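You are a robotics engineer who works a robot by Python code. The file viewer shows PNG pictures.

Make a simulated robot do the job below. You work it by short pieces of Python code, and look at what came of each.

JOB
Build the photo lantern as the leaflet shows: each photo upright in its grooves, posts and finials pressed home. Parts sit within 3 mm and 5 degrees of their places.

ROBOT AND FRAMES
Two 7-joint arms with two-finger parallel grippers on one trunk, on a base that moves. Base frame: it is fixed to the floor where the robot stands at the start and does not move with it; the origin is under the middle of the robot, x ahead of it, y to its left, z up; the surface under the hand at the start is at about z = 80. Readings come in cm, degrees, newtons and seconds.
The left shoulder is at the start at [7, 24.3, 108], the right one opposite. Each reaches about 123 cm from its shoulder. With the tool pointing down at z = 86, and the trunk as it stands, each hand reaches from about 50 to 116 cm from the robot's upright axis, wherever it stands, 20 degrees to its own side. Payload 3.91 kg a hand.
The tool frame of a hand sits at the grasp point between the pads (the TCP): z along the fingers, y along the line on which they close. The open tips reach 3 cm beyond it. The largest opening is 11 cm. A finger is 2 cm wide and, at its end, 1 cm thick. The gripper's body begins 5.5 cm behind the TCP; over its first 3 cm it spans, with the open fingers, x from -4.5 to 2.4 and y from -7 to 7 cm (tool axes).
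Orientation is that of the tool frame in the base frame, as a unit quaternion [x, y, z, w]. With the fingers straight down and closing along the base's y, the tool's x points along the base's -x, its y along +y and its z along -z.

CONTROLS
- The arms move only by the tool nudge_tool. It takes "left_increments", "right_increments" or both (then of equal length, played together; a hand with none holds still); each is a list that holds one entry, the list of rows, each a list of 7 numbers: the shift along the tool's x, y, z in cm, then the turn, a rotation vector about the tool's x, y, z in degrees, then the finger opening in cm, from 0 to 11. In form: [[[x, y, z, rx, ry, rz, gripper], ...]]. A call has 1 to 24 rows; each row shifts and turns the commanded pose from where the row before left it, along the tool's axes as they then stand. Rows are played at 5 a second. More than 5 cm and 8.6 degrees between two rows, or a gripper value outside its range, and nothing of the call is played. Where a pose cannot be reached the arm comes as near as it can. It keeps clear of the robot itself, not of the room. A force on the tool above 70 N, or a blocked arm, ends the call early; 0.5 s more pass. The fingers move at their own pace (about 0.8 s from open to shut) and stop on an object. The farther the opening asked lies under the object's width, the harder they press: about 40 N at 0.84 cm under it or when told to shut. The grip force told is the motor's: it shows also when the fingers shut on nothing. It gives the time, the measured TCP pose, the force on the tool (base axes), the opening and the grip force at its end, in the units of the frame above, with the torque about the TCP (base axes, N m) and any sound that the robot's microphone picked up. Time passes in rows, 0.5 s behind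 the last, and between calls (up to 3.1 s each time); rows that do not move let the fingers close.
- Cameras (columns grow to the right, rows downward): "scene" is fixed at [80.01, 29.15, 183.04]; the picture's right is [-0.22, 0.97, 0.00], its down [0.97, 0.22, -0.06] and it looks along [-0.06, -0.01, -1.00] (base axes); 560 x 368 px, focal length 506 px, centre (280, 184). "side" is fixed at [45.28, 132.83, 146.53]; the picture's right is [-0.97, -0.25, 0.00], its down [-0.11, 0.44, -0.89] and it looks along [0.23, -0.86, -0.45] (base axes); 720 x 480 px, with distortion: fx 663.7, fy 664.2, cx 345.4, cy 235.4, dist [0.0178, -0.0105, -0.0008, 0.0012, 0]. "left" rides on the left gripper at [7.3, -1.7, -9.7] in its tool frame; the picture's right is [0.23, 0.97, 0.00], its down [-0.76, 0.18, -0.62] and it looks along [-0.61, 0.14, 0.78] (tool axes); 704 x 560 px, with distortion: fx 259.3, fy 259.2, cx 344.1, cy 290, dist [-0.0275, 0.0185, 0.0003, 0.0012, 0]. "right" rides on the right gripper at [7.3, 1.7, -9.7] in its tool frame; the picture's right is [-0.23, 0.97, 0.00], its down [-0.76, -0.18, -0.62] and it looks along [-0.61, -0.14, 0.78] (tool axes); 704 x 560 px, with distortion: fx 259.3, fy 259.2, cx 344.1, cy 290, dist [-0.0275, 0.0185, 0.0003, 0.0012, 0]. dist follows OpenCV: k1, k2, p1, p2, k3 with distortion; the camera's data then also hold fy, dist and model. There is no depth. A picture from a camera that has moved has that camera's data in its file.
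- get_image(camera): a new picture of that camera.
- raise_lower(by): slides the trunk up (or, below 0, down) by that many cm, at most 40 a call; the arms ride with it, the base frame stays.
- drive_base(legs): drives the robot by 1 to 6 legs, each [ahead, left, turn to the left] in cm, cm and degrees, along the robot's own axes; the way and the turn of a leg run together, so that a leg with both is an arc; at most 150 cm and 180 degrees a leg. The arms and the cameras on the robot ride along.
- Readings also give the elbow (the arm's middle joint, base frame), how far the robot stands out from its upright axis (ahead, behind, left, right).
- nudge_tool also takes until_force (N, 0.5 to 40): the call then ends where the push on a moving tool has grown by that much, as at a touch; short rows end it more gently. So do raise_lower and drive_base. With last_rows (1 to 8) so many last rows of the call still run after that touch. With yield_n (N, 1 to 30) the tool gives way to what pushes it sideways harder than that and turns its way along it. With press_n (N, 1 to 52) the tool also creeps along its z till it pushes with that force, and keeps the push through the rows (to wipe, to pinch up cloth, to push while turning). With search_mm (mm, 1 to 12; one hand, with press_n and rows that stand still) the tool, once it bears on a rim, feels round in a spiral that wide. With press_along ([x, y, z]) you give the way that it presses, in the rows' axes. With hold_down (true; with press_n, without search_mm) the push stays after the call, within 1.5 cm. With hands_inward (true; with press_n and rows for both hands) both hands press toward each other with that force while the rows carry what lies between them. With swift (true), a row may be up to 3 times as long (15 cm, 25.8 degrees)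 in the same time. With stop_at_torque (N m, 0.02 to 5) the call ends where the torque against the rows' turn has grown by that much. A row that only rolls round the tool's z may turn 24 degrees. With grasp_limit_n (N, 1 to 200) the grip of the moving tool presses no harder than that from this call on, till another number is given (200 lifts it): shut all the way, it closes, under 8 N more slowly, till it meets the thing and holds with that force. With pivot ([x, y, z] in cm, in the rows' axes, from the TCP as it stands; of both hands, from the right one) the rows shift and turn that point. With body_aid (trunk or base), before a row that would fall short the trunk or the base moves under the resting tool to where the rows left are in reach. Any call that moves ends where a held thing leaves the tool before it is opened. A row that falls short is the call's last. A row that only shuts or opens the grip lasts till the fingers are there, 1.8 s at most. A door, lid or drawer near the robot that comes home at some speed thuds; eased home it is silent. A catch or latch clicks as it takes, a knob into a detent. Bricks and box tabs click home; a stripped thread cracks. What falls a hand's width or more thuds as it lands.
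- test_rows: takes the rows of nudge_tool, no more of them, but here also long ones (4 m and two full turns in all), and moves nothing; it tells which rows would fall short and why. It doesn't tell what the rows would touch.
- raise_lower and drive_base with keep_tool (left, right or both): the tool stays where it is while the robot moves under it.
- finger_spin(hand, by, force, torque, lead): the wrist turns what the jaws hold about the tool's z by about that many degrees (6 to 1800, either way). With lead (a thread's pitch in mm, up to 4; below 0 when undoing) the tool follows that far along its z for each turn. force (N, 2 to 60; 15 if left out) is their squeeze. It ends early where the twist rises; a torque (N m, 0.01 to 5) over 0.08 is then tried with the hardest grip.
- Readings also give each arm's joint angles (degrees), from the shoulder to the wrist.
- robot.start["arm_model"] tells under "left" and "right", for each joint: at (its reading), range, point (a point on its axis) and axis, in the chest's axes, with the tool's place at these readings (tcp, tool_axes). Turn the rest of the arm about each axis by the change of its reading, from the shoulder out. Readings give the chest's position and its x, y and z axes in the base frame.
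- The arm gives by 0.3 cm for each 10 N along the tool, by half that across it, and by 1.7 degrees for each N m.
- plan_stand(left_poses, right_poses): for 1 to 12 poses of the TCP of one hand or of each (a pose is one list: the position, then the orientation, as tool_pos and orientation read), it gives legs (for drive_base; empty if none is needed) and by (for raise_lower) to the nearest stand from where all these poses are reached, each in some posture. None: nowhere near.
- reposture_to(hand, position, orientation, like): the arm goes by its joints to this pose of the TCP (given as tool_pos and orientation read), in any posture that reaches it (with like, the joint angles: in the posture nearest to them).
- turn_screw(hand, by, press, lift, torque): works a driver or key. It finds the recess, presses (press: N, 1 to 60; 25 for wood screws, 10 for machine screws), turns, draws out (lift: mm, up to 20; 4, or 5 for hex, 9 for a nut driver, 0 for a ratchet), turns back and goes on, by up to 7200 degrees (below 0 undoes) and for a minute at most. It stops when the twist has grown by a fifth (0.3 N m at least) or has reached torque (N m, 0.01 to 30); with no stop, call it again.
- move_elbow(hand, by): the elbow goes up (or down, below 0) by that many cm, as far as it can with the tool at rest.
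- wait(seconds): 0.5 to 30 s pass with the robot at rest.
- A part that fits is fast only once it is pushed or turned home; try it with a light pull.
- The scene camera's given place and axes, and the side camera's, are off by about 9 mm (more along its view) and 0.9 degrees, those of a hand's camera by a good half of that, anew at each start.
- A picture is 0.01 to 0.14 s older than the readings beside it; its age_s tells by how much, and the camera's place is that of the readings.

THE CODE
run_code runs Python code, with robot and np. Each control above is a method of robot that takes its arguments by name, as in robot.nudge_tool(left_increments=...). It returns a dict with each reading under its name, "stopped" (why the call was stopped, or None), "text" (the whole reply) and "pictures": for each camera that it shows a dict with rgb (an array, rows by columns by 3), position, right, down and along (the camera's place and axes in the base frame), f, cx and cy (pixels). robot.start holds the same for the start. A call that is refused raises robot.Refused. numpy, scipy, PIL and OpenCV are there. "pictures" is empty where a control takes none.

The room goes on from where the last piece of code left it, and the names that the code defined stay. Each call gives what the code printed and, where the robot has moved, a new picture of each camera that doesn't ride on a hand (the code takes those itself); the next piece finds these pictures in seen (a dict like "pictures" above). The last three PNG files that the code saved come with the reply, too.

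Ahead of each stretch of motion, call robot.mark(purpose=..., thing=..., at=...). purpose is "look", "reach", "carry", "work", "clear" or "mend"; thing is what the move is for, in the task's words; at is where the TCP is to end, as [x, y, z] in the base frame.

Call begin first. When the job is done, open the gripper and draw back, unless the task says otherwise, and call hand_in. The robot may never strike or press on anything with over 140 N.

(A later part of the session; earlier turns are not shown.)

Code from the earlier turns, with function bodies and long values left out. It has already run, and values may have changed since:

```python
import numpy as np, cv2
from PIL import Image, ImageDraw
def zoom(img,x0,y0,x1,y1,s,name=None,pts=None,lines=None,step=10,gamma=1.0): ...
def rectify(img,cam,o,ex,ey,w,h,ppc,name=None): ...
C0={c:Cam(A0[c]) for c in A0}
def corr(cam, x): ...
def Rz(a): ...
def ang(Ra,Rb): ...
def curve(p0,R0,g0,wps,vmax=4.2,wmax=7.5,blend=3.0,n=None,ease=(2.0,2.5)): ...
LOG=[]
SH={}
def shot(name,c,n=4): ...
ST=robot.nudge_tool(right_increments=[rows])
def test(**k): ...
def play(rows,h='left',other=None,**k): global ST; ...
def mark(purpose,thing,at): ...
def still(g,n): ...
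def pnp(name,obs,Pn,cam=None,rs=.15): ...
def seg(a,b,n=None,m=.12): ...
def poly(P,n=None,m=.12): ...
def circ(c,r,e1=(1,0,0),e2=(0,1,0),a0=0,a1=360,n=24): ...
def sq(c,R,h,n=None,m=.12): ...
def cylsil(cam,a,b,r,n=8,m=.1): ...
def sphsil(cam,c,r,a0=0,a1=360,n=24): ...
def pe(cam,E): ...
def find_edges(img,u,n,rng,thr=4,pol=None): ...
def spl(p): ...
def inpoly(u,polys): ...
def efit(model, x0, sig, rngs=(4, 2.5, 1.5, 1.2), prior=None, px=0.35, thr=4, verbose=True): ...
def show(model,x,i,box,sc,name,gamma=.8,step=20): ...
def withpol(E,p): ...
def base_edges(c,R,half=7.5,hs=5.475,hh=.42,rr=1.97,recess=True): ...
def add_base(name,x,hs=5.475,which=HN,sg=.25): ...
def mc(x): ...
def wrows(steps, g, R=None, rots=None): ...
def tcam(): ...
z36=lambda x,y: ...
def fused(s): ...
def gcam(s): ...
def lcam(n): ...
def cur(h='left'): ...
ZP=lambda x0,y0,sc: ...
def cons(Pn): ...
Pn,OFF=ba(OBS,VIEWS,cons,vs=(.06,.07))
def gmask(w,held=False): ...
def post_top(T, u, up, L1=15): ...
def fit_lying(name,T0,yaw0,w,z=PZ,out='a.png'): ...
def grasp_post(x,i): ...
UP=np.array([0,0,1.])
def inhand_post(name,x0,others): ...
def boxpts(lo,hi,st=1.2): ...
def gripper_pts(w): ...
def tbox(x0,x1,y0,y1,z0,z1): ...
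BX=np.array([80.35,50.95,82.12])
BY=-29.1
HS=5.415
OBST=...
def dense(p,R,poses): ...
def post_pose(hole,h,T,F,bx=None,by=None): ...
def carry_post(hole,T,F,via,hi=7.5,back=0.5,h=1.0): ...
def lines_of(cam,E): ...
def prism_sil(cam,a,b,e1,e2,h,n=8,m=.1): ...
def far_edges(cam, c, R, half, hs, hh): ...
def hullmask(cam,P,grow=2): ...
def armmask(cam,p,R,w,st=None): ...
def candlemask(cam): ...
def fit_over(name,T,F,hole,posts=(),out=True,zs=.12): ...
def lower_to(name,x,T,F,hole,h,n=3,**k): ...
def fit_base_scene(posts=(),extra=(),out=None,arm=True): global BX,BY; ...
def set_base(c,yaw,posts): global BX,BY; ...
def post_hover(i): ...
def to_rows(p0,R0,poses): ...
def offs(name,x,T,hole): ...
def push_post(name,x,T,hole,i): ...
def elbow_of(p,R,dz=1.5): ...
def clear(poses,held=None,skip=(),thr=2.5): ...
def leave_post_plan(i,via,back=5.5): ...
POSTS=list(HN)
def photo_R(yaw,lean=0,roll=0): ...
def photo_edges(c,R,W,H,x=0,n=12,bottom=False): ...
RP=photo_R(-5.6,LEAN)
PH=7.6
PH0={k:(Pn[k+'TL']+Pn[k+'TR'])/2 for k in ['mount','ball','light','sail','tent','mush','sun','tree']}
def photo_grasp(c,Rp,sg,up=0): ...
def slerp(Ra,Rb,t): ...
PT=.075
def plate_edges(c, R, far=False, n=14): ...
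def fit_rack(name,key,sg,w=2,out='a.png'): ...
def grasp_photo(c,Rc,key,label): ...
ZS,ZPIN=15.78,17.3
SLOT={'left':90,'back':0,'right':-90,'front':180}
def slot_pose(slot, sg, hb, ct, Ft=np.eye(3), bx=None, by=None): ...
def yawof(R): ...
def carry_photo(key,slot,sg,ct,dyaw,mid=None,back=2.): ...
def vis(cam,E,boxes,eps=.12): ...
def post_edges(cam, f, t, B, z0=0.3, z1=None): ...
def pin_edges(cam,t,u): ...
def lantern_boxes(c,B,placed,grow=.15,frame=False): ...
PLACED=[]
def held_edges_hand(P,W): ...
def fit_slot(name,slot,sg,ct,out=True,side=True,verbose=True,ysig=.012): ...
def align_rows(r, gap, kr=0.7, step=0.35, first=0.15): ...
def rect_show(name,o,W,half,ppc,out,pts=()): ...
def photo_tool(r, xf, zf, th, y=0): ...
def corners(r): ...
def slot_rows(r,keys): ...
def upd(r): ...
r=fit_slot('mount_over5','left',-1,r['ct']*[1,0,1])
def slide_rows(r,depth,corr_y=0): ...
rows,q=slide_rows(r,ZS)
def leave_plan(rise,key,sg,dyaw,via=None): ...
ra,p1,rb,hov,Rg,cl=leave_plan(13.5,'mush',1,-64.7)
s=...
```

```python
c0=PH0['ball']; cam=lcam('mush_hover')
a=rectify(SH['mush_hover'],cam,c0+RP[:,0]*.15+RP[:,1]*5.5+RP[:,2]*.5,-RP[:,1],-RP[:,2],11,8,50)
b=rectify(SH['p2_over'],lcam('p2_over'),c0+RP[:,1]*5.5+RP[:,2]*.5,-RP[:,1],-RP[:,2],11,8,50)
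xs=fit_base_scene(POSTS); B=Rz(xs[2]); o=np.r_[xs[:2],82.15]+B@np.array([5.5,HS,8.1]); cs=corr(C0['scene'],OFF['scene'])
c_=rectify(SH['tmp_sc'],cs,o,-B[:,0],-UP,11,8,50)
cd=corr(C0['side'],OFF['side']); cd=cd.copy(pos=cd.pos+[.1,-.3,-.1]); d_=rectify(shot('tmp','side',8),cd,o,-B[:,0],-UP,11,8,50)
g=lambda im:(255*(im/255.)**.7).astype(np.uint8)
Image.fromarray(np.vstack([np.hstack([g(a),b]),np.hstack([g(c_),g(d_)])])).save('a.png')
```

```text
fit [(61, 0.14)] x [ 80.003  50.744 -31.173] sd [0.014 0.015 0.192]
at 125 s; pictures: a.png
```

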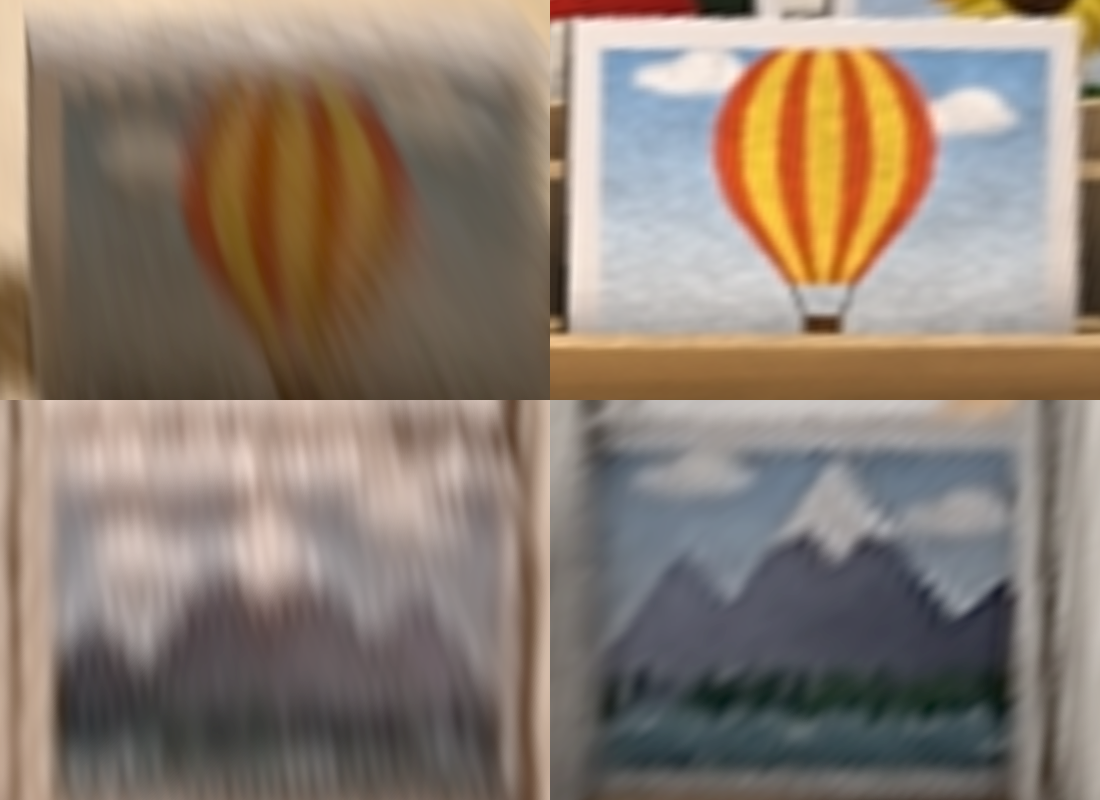

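```python
set_base([xs[0]+.12,xs[1]+.08,82.17],xs[2],POSTS)
SG={'left':-1,'back':-1,'front':1,'right':1}
def nominal(slot,ct):
    o=Rz(BY+SLOT[slot])[:,0]; y=-SG[slot]*o
    return dict(W=np.array([np.cross(y,-UP),y,-UP]).T,mid=BX+o*HS+UP*ZS,ct=ct,Ft=np.eye(3))
def carry_photo(key,slot,ct,back=2.,mid=None):
    p,R=cur(); q,S=photo_tool(nominal(slot,ct),-4.76,-1.52-.65,4); OBST.pop(key,None)
    Rt=lambda t:slerp(R,S,t); top=q[2]+1.3; p1=p-R[:,2]*4
    d=(q-p1)*[1,1,0]; m1=p1+d*.12+[-back,0,0]; m1[2]=max(p1[2]+5,top-4); m2=p1+d*.5 if mid is None else np.array(mid,float); m2[2]=top+.5
    poses=curve(p,R,0,[(p1,R,0),(m1,Rt(.2),0),(m2,Rt(.6),0),(q+[0,0,1.4],Rt(.97),0),(q,S,0)],blend=3,ease=(2.5,3.5),wmax=8.2)
    held=ct+boxpts([-5,-.08,0],[5,.08,PH],.7)
    best=clear(dense(p,R,poses)[3:],(held,0.1),skip=('tray','rack1','rack2')); rows=to_rows(p,R,poses); print(len(rows),q)
    return rows,q,S,best
def check_rack(key):
    # the photo's top edge against where it should be
    s=SH[key+'_hover']; cam=lcam(key+'_hover'); c0=PH0[key]+RP[:,0]*PT; R0=photo_grasp(c0,RP,1)[1]
    zoom(s,290,120,390,340,4,'a.png',lines=lines_of(cam,plate_edges(c0,R0,True)),gamma=.7); return c0,R0
def take_photo(key,label):
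    c,Rc=check_rack(key); grasp_photo(c,Rc,key,label); p,R=fused(SH[key+'_grip']); ct=R.T@(c-p); ct[1]=0; ct[2]-=.17; print('in hand',ct); return ct
CT=take_photo('mush','mushroom photo')
rows,q,S,best=carry_photo('mush','back',CT); test(left=rows)
```

```text
move (tool) [-0.029 -0.085  2.551] turn [-0.158  0.185  0.086]
left [92.36, 20.61, 94.73] [0.738, 0.671, -0.049, -0.054] F [0.5, 0.5, 1.3] T [-0.05, -0.02, 0.0] w 0.01 ff 39.3 J [92.5, 33.0, -86.8, 74.3, 95.5, -101.2, -53.5] elb [54.25, 50.61, 110.37] stop None t 126.8
["left joints allow a turn about the tool's z of: [110.0, -230.0]", 'stops so far: 1, the hardest at 76 N']
[ 0.091  0.197 -0.097]
in hand [-1.204  0.     1.445]
clearances {('held', 'tent'): (0.79, 1), ('held', 'sun'): (1.58, 0), ('held', 'hole_right'): (0.55, 22), ('held', 'hole_far'): (1.21, 22)} of 23
13 [ 85.174  48.713 109.577]
every row is in reach
at 127 s; pictures: scene, side, a.png
```

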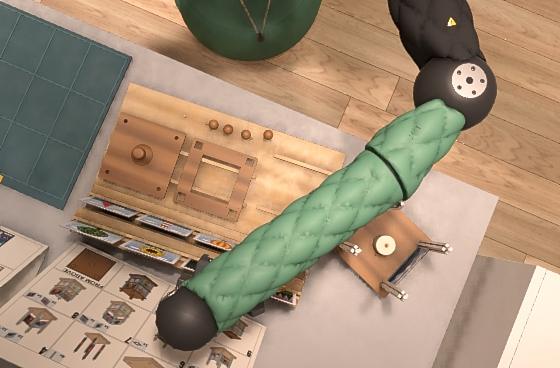

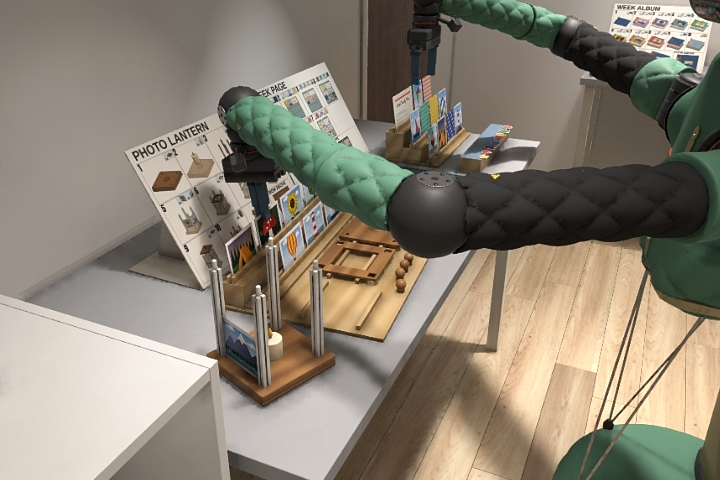

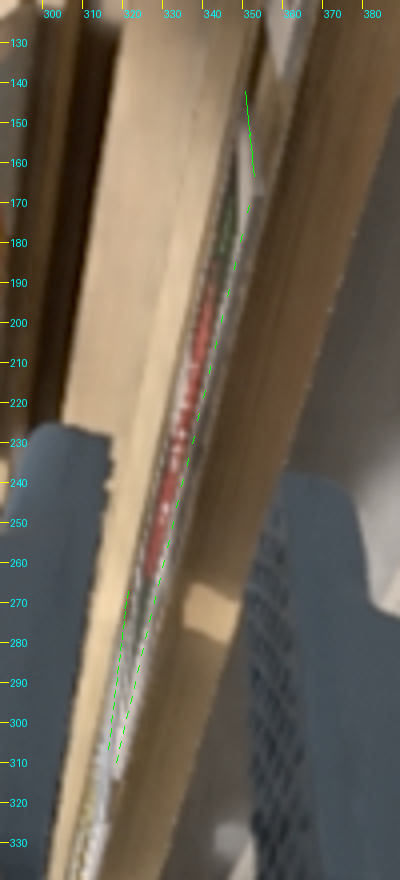

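```python
def carry_photo(key,slot,ct,back=2.,mid=None):
    p,R=cur(); q,S=photo_tool(nominal(slot,ct),-4.76,-1.52-.7,4); OBST.pop(key,None)
    Rt=lambda t:slerp(R,S,t); top=q[2]+1.3; p1=p-R[:,2]*5
    d=(q-p1)*[1,1,0]; m1=p1+d*.04+[-back,0,0]; m1[2]=max(p1[2]+5,top-4); m2=p1+d*.5 if mid is None else np.array(mid,float); m2[2]=top+.5
    poses=curve(p,R,0,[(p1,R,0),(m1,Rt(.15),0),(m2,Rt(.6),0),(q+[0,0,1.4],Rt(.97),0),(q,S,0)],blend=3,ease=(2.5,3.5),wmax=8.2)
    held=ct+boxpts([-5,-.08,0],[5,.08,PH],.7)
    best=clear(dense(p,R,poses)[3:],(held,0.1),skip=('tray','rack1','rack2')); rows=to_rows(p,R,poses); print(len(rows),q)
    return rows,q,S,best
rows,q,S,best=carry_photo('mush','back',CT)
mark('carry','mushroom photo',q); play(rows); print(cur()[0]-q)
shot('mush_over','left'); r=fit_slot('mush_over','back',SG['back'],CT,out=2); print(corners(r))
```

```text
clearances {('held', 'tent'): (1.18, 1), ('held', 'sun'): (1.47, 0), ('held', 'hole_right'): (0.6, 22), ('held', 'hole_far'): (1.26, 22)} of 23
13 [ 85.174  48.713 109.627]
left [85.2, 48.7, 109.55] [0.871, 0.49, 0.026, -0.017] F [-0.6, -0.7, 0.4] T [0.0, -0.02, 0.0] w 0.01 ff 39.8 J [104.4, 56.1, -88.0, 83.1, 92.5, -104.3, -94.3] elb [39.15, 67.03, 116.28] stop None t 130.6
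["left joints allow a turn about the tool's z of: [70.0, -260.0]", 'stops so far: 1, the hardest at 76 N']
[ 0.035 -0.028  0.008]
n [221, 15, 269, 38] base [ 79.981  50.602  82.244 -31.03 ] tilt [-0.031  0.012] photo [-1.332  0.003  1.582] [ 0.013 -0.106  0.012] gap 10.815
groove mouth - photo bottom (along, normal, down) [-0.278 -0.032  2.384] turn needed [-0.206 -3.421 -0.394] | normal at near/far end -0.067 0.002
[array([-4.723, -0.003, -2.085]), array([ 5.279,  0.067, -2.682])]
at 131 s; pictures: scene, side, b.png, a.png, c.png
```

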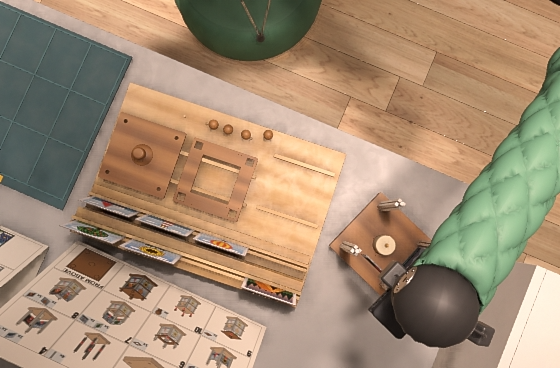

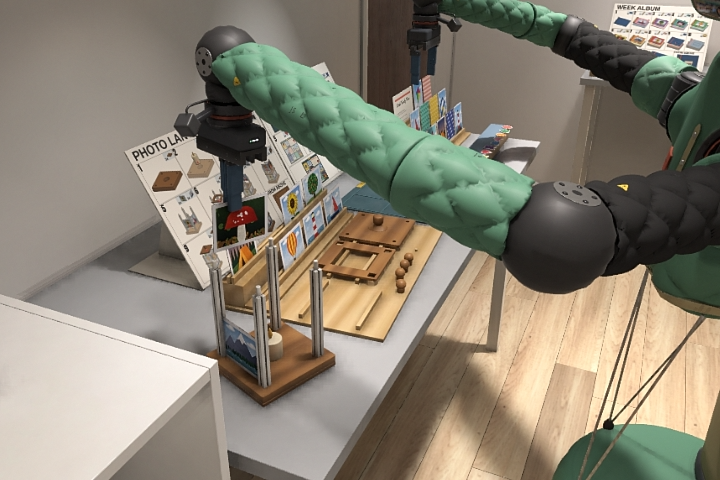

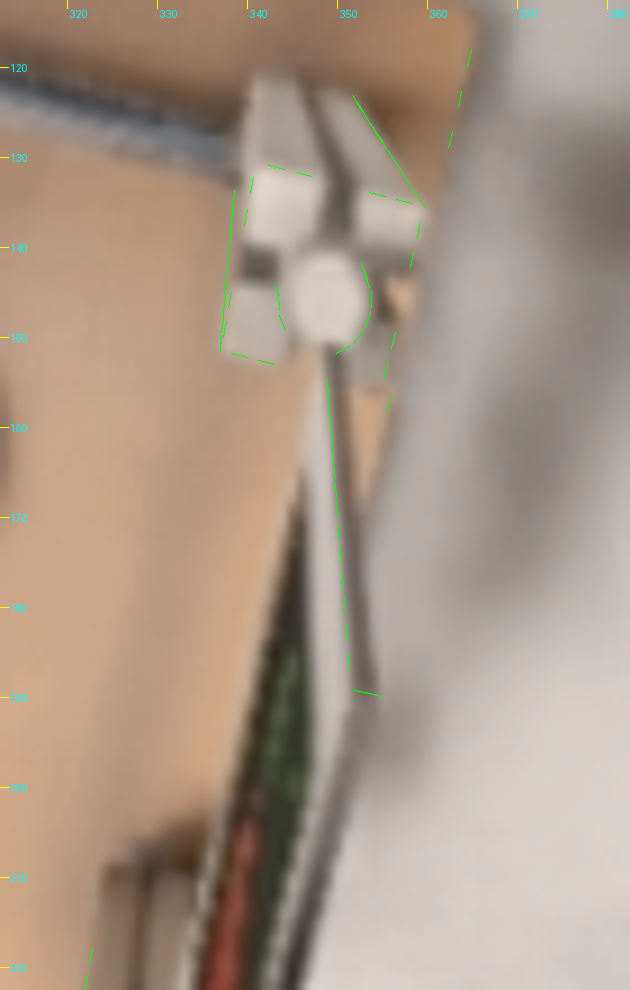

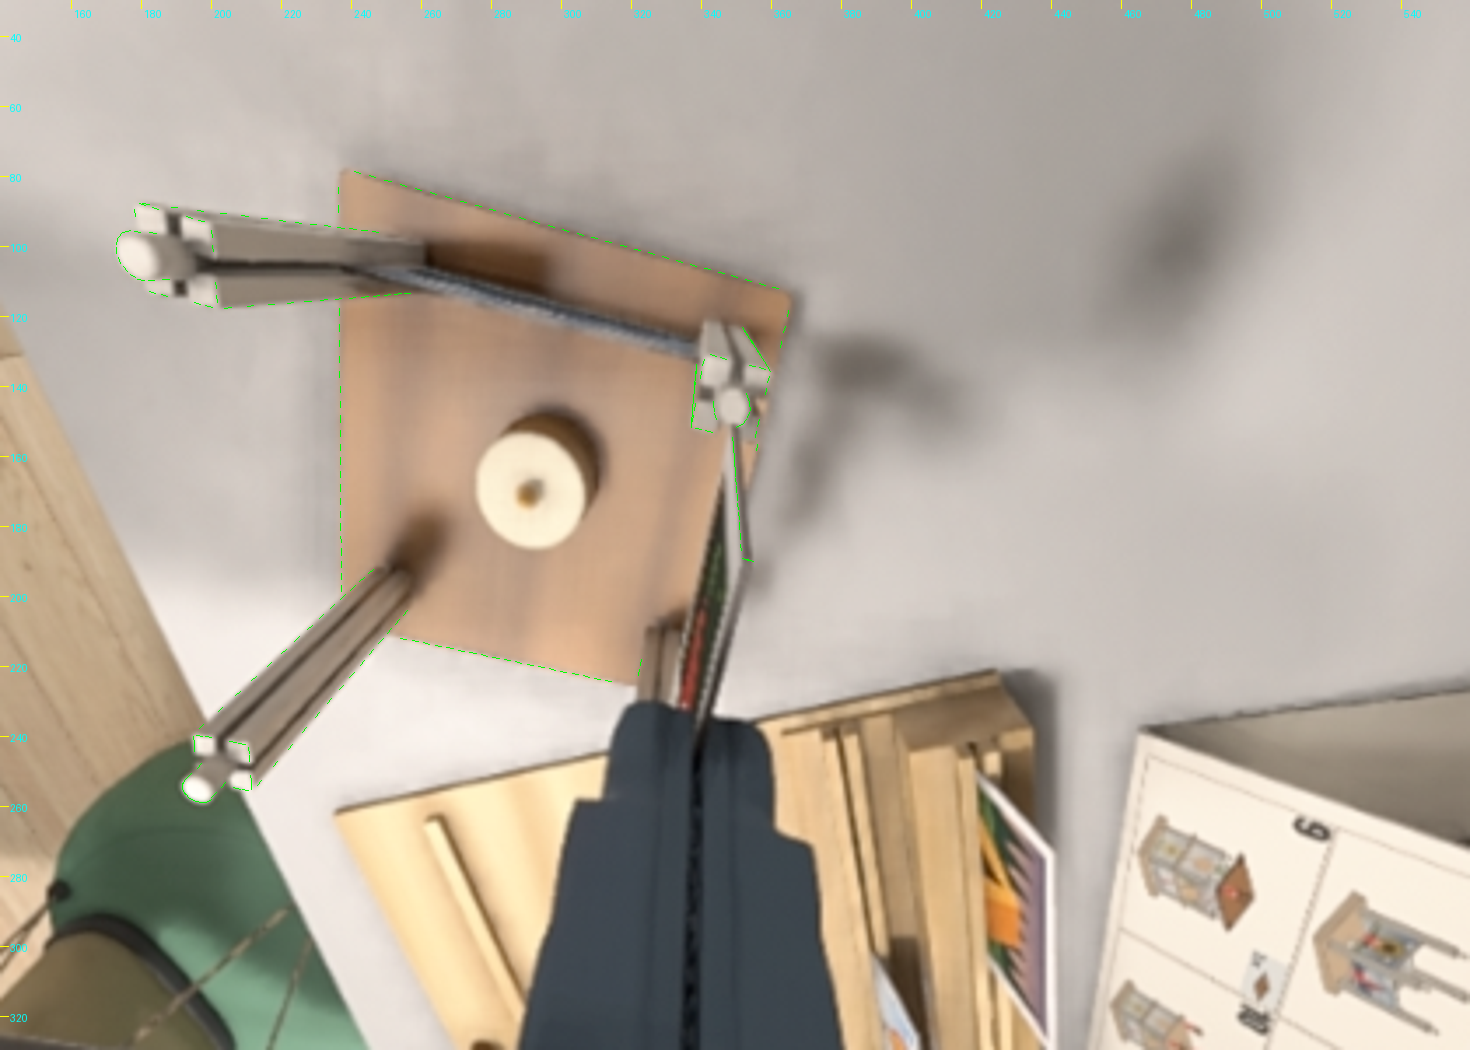

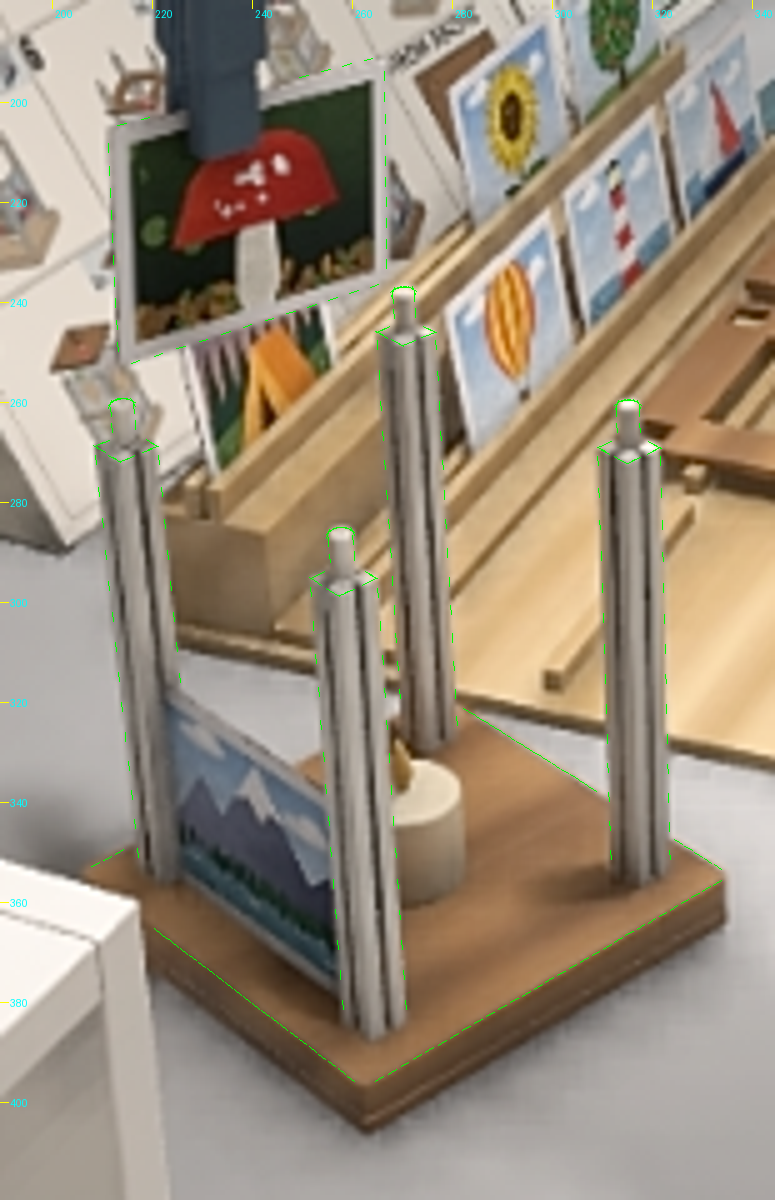

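```python
DIP=[((-4.80,-1.14,4),3),((-5.07,-1.12,4),2),((-5.06,-.78,2),2),((-5.01,-.3,0),3)]
def dip(key,slot,label,r):
    upd(r); rows,q=slot_rows(r,DIP); mark('carry',label,q); play(rows,until_force=4.5)
    n=key+'_low'; shot(n,'left'); r=fit_slot(n,slot,SG[slot],r['ct']*[1,0,1]); print(corners(r)); upd(r); return r
r=dip('mush','back','mushroom photo',r)
```

```text
left [85.2, 49.09, 107.6] [0.87, 0.493, 0.002, -0.001] F [0.0, -0.8, -0.7] T [-0.03, 0.06, 0.05] w 0.01 ff 39.3 J [102.1, 56.7, -87.5, 82.6, 94.5, -102.9, -94.3] elb [39.43, 67.4, 115.64] stop None t 133.0
["left joints allow a turn about the tool's z of: [70.0, -260.0]", 'stops so far: 1, the hardest at 76 N']
n [225, 16, 260, 35] base [ 80.177  50.618  82.058 -31.402] tilt [ 0.124 -0.208] photo [-1.354  0.005  1.632] [ 0.018 -0.069  0.013] gap 10.835
groove mouth - photo bottom (along, normal, down) [-0.081  0.152  0.374] turn needed [ 0.046 -0.442  0.591] | normal at near/far end 0.204 0.101
[array([-4.929, -0.101, -0.335]), array([ 5.09 , -0.204, -0.412])]
at 133 s; pictures: scene, side, b.png
```

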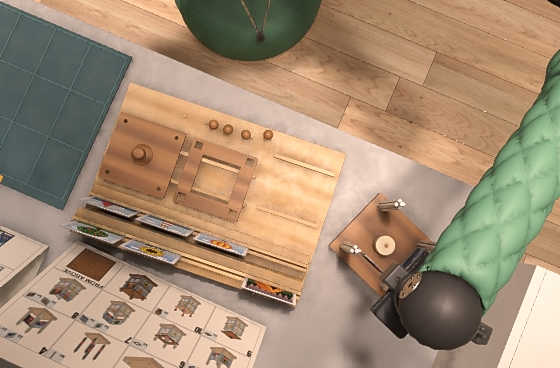

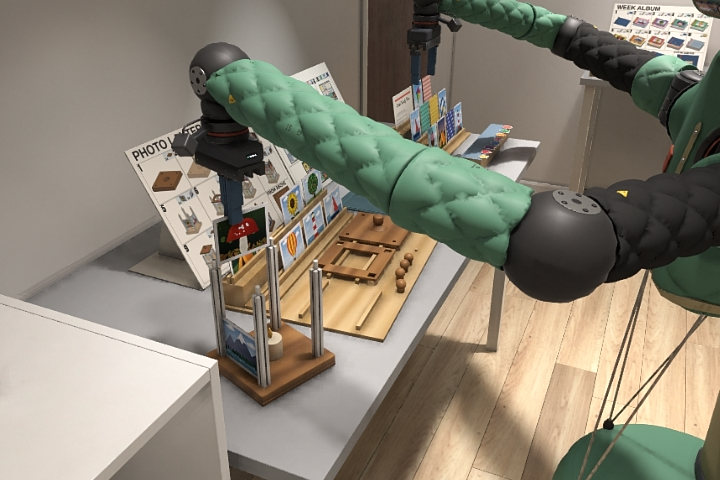

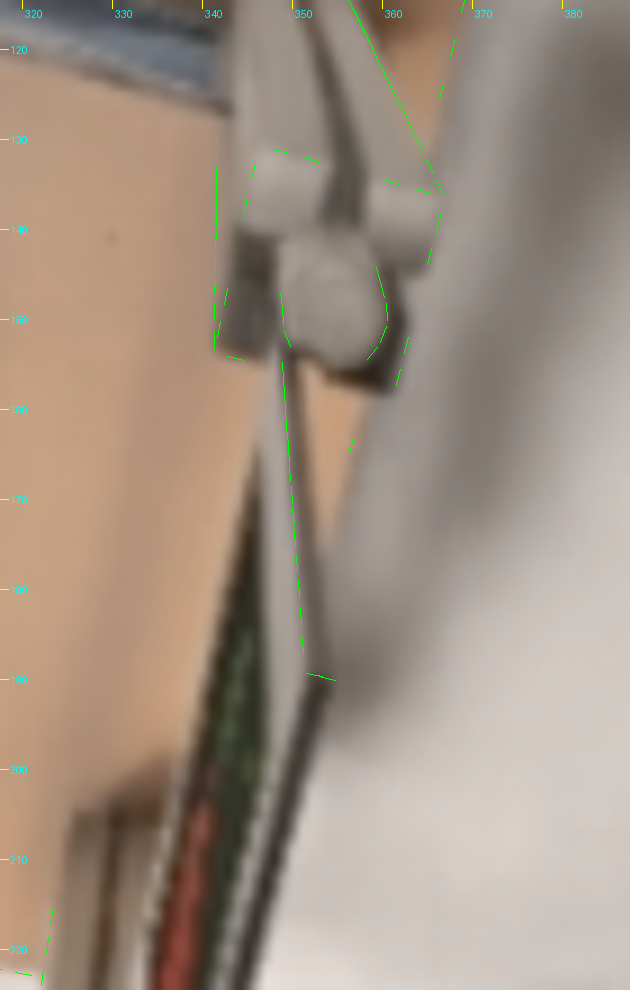

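```python
def ends(r): f,n=corners(r); return max(abs(f[1]),abs(n[1]))
def fine(key,slot,label,r,tries=3,tol=.05):
    for i in range(tries):
        if ends(r)<tol and abs(r['d'][0])<.09: break
        r2=dict(r); r2['rv']=r['rv']*[.0,.0 if abs(r['rv'][1])<.6 else .6,1]; gap=max(.18,r['d'][2]-.1)
        if r['d'][2]<.12: gap=.15
        rows,q=align_rows(r2,min(gap,max(r['d'][2],.15)),kr=1); tot=np.sum(rows,0); rows=[[float(v/2) for v in tot[:6]]+[0]]*2
        mark('carry',label,q); play(rows,until_force=4.5)
        n=f'{key}_fine{len(LOG)}'; shot(n,'left'); r=fit_slot(n,slot,SG[slot],r['ct']*[1,0,1]); upd(r)
    return r
def slide(key,label,r,depth):
    f,n=corners(r); rows,q=slide_rows(r,depth,corr_y=0)
    mark('work',label,q); play(rows,until_force=4); d=cur()[0]-q; print('end - planned',d); shot(key+'_in','left')
    zoom(shot('tmp','side',6),190,200,345,420,4.5,'c.png',gamma=.8); return d
r=fine('mush','back','mushroom photo',r)
if ends(r)<.05: slide('mush','mushroom photo',r,ZS)
```

```text
left [85.32, 49.0, 107.37] [0.872, 0.49, 0.002, -0.003] F [-0.3, 0.4, 0.4] T [0.03, 0.01, 0.01] w 0.01 ff 39.7 J [102.0, 56.6, -87.5, 82.6, 94.5, -102.9, -94.7] elb [39.0, 67.46, 115.66] stop None t 133.6
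["left joints allow a turn about the tool's z of: [70.0, -270.0]", 'stops so far: 1, the hardest at 76 N']
n [226, 16, 259, 37] base [ 80.177  50.685  82.055 -31.555] tilt [ 0.001 -0.178] photo [-1.361  0.008  1.668] [ 0.018 -0.081  0.01 ] gap 10.828
groove mouth - photo bottom (along, normal, down) [-0.012  0.041  0.259] turn needed [-0.041 -0.349  0.307] | normal at near/far end 0.068 0.015
left [85.26, 48.81, 107.38] [0.874, 0.486, 0.001, 0.0] F [0.1, -0.3, 0.0] T [0.01, -0.02, 0.02] w 0.01 ff 39.4 J [101.8, 56.6, -87.3, 82.6, 94.6, -102.7, -95.3] elb [38.95, 67.53, 115.48] stop None t 134.3
["left joints allow a turn about the tool's z of: [70.0, -270.0]", 'stops so far: 1, the hardest at 76 N']
n [225, 16, 261, 33] base [ 80.068  50.586  82.107 -31.745] tilt [ 0.23  -0.173] photo [-1.354  0.006  1.644] [0.011 0.011 0.007] gap 10.836
groove mouth - photo bottom (along, normal, down) [-0.035 -0.041  0.191] turn needed [ 0.123 -0.308 -0.027] | normal at near/far end -0.043 -0.038
left [85.35, 48.76, 91.38] [0.874, 0.486, 0.0, 0.002] F [-0.6, 0.3, 1.7] T [-0.04, 0.06, -0.03] w 0.01 ff 39.5 J [93.0, 58.6, -91.0, 85.9, 91.3, -91.1, -94.5] elb [38.26, 68.61, 109.9] stop stopped in row 22 (left hand): the force on the tool changed by as much as was asked; the commanded pose now lies on the row's line, as far along as the tool got t 143.2
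["left joints allow a turn about the tool's z of: [70.0, -260.0]", 'stops so far: 1, the hardest at 76 N', "stopped in row 22 (left hand): the force on the tool changed by as much as was asked; the commanded pose now lies on the row's line, as far along as the tool got"]
end - planned [ 0.206 -0.059 -0.053]
at 143 s; pictures: scene, side, b.png, c.png
```

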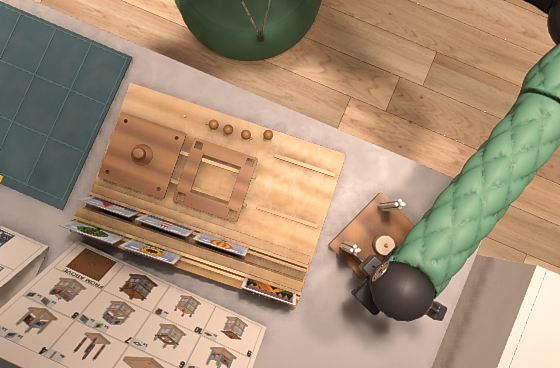

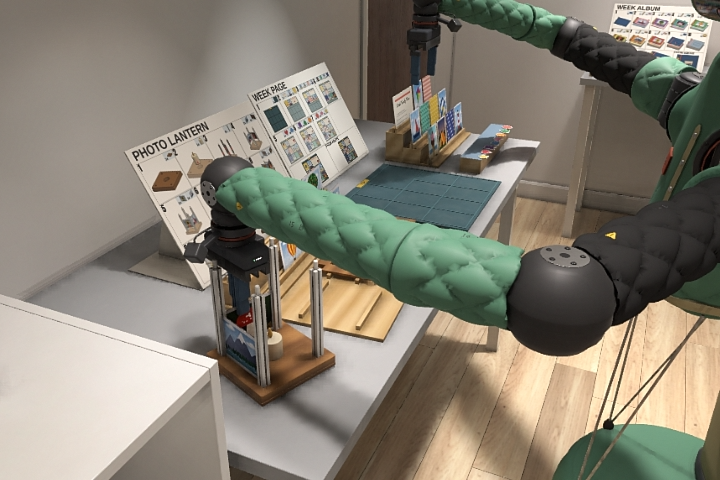

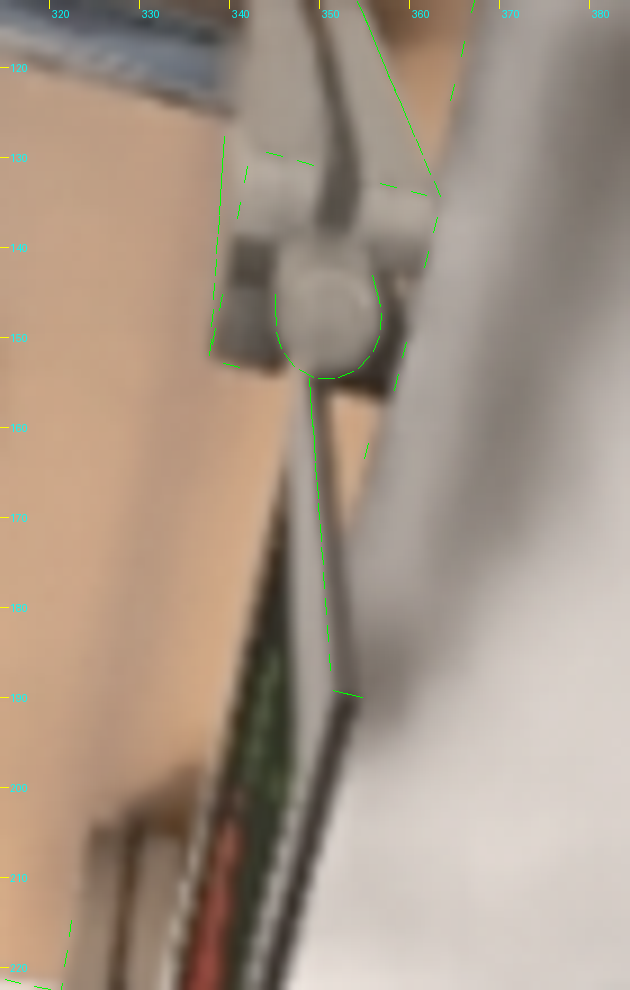

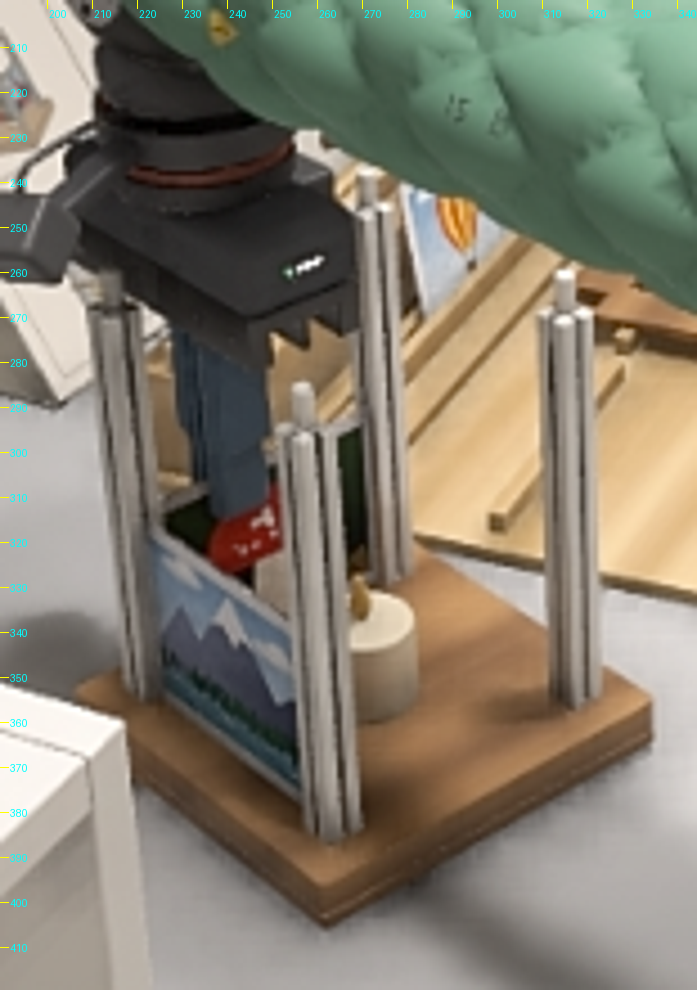

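```python
PLACED.append(('back',0))
def next_photo(prev,key,label,rise):
    p,R=cur(); dy=yawof(photo_grasp(PH0[key],RP,1)[1])-yawof(R); dy=(dy+180)%360-180
    ra,p1,rb,hov,Rg,cl=leave_plan(rise,key,1,dy)
    if cl<1.0: print('too close'); return
    mark('clear',prev,p1); play(ra)
    mark('reach',label,hov); play(rb); print(cur()[0]-hov,ang(cur()[1],Rg))
    shot(key+'_hover','left'); check_rack(key)
    xs=fit_base_scene(POSTS); return xs
xs=next_photo('mushroom photo','sun','sunflower photo',13.5)
zoom(shot('tmp','side',6),190,200,345,420,4.5,'c.png',gamma=.8)
```

```text
clearances {('fing', 'sun'): (1.45, 25)} of 26
13 8.729823488149759 3.0768925098584496
left [85.2, 48.77, 105.03] [0.874, 0.485, 0.003, -0.001] F [-0.1, 0.1, -1.0] T [-0.03, 0.04, 0.0] w 1.61 ff 0.1 J [99.7, 57.1, -86.6, 83.7, 93.4, -101.6, -94.8] elb [39.33, 67.66, 114.32] stop None t 145.7
["left joints allow a turn about the tool's z of: [70.0, -260.0]", 'stops so far: 1, the hardest at 76 N']
left [91.52, 8.92, 97.05] [0.74, 0.668, -0.045, -0.058] F [0.5, 0.2, 0.2] T [0.01, 0.04, -0.01] w 2.01 ff 0.1 J [95.6, 24.9, -89.9, 73.4, 99.1, -99.7, -46.6] elb [57.31, 43.61, 113.56] stop None t 149.4
["left joints allow a turn about the tool's z of: [120.0, -220.0]", 'stops so far: 1, the hardest at 76 N']
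[-0.088 -0.09  -0.151] 0.6296943332165995
fit [(83, 0.09)] x [ 80.021  50.631 -31.939] sd [0.012 0.011 0.139]
at 149 s; pictures: scene, side, a.png, c.png
```

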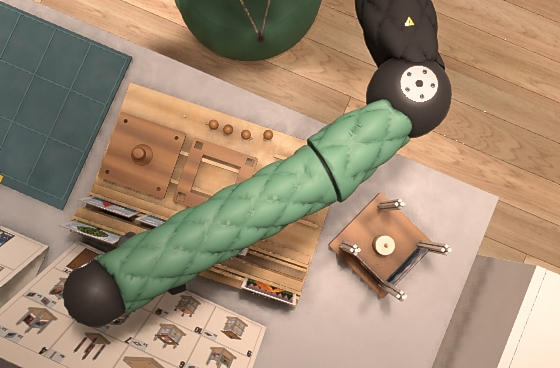

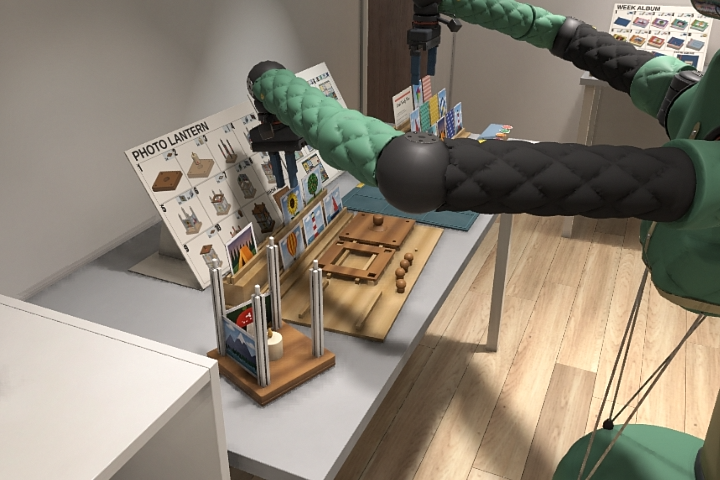

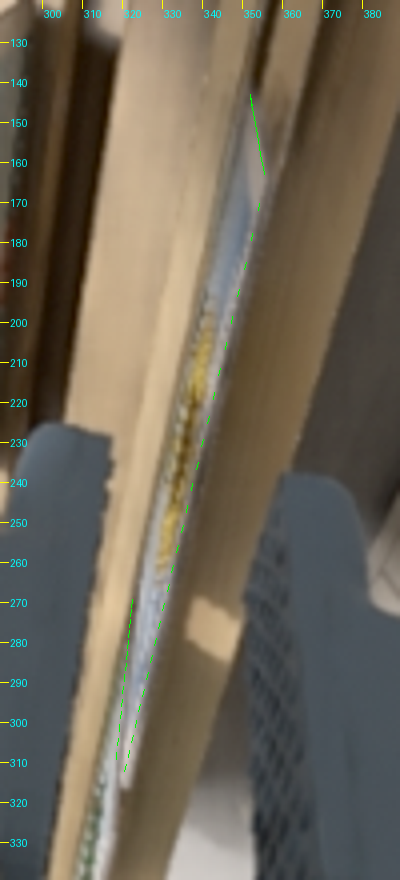

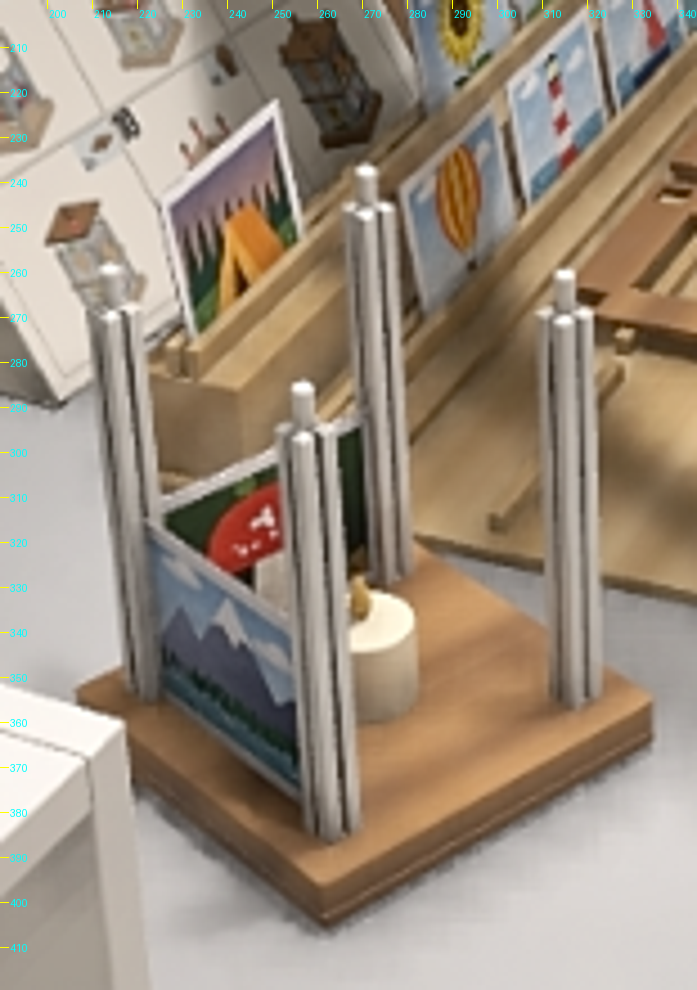

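```python
set_base([xs[0]+.08,xs[1]+.03,82.15],xs[2],POSTS)
for k in('sun','tree','tent'): PH0[k]=PH0[k]-.2*RP[:,1]
def take_photo(key,label):
    c,Rc=check_rack(key); grasp_photo(c,Rc,key,label); p,R=fused(SH[key+'_grip']); ct=R.T@(c-p); ct[1]=0; ct[2]-=.1; print('in hand',ct); return ct
def fetch(key,slot,label,**k):
    global CT
    CT=take_photo(key,label)
    if ST['left_finger_force']<30: print('not gripped'); return
    rows,q,S,best=carry_photo(key,slot,CT,**k)
    bad={a:b for a,b in best.items() if b[0]<.5}
    if bad: print('too close',bad); return
    mark('carry',label,q); play(rows); print(cur()[0]-q)
    shot(key+'_over','left'); r=fit_slot(key+'_over',slot,SG[slot],CT,out=2); print(corners(r)); return r
r=fetch('sun','front','sunflower photo')
```

```text
move (tool) [-0.125  0.049  2.338] turn [ 0.168 -0.571 -0.204]
left [91.36, 8.94, 94.74] [0.738, 0.671, -0.043, -0.056] F [3.4, -1.7, 0.8] T [-0.02, -0.31, -0.01] w 0.04 ff 40.0 J [94.1, 25.5, -90.0, 74.7, 97.9, -98.3, -45.7] elb [57.2, 44.22, 112.45] stop None t 151.6
["left joints allow a turn about the tool's z of: [120.0, -220.0]", 'stops so far: 1, the hardest at 76 N']
[ 0.062  0.204 -0.076]
in hand [-1.226  0.     1.518]
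clearances {('held', 'tree'): (1.12, 0), ('held', 'hole_near'): (0.6, 30), ('held', 'hole_left'): (1.26, 30)} of 31
17 [ 75.942  54.225 109.681]
left [76.05, 54.42, 109.69] [0.874, 0.485, 0.027, -0.017] F [-0.1, 0.5, 0.2] T [0.0, -0.03, -0.01] w 0.03 ff 39.3 J [108.7, 67.0, -91.6, 94.1, 94.6, -104.6, -94.9] elb [30.11, 72.36, 116.09] stop None t 156.0
["left joints allow a turn about the tool's z of: [70.0, -260.0]", 'stops so far: 1, the hardest at 76 N']
[ 0.195  0.112 -0.076]
n [211, 14, 235, 38] base [ 80.098  50.48   82.231 -32.055] tilt [-0.144 -0.026] photo [-1.084  0.029  1.57 ] [-0.005 -0.178  0.041] gap 10.808
groove mouth - photo bottom (along, normal, down) [-0.616 -0.037  2.397] turn needed [-0.081 -3.358  0.064] | normal at near/far end -0.031 -0.042
[array([-4.386,  0.042, -2.104]), array([ 5.617,  0.031, -2.691])]
at 156 s; pictures: scene, side, b.png, a.png, c.png
```

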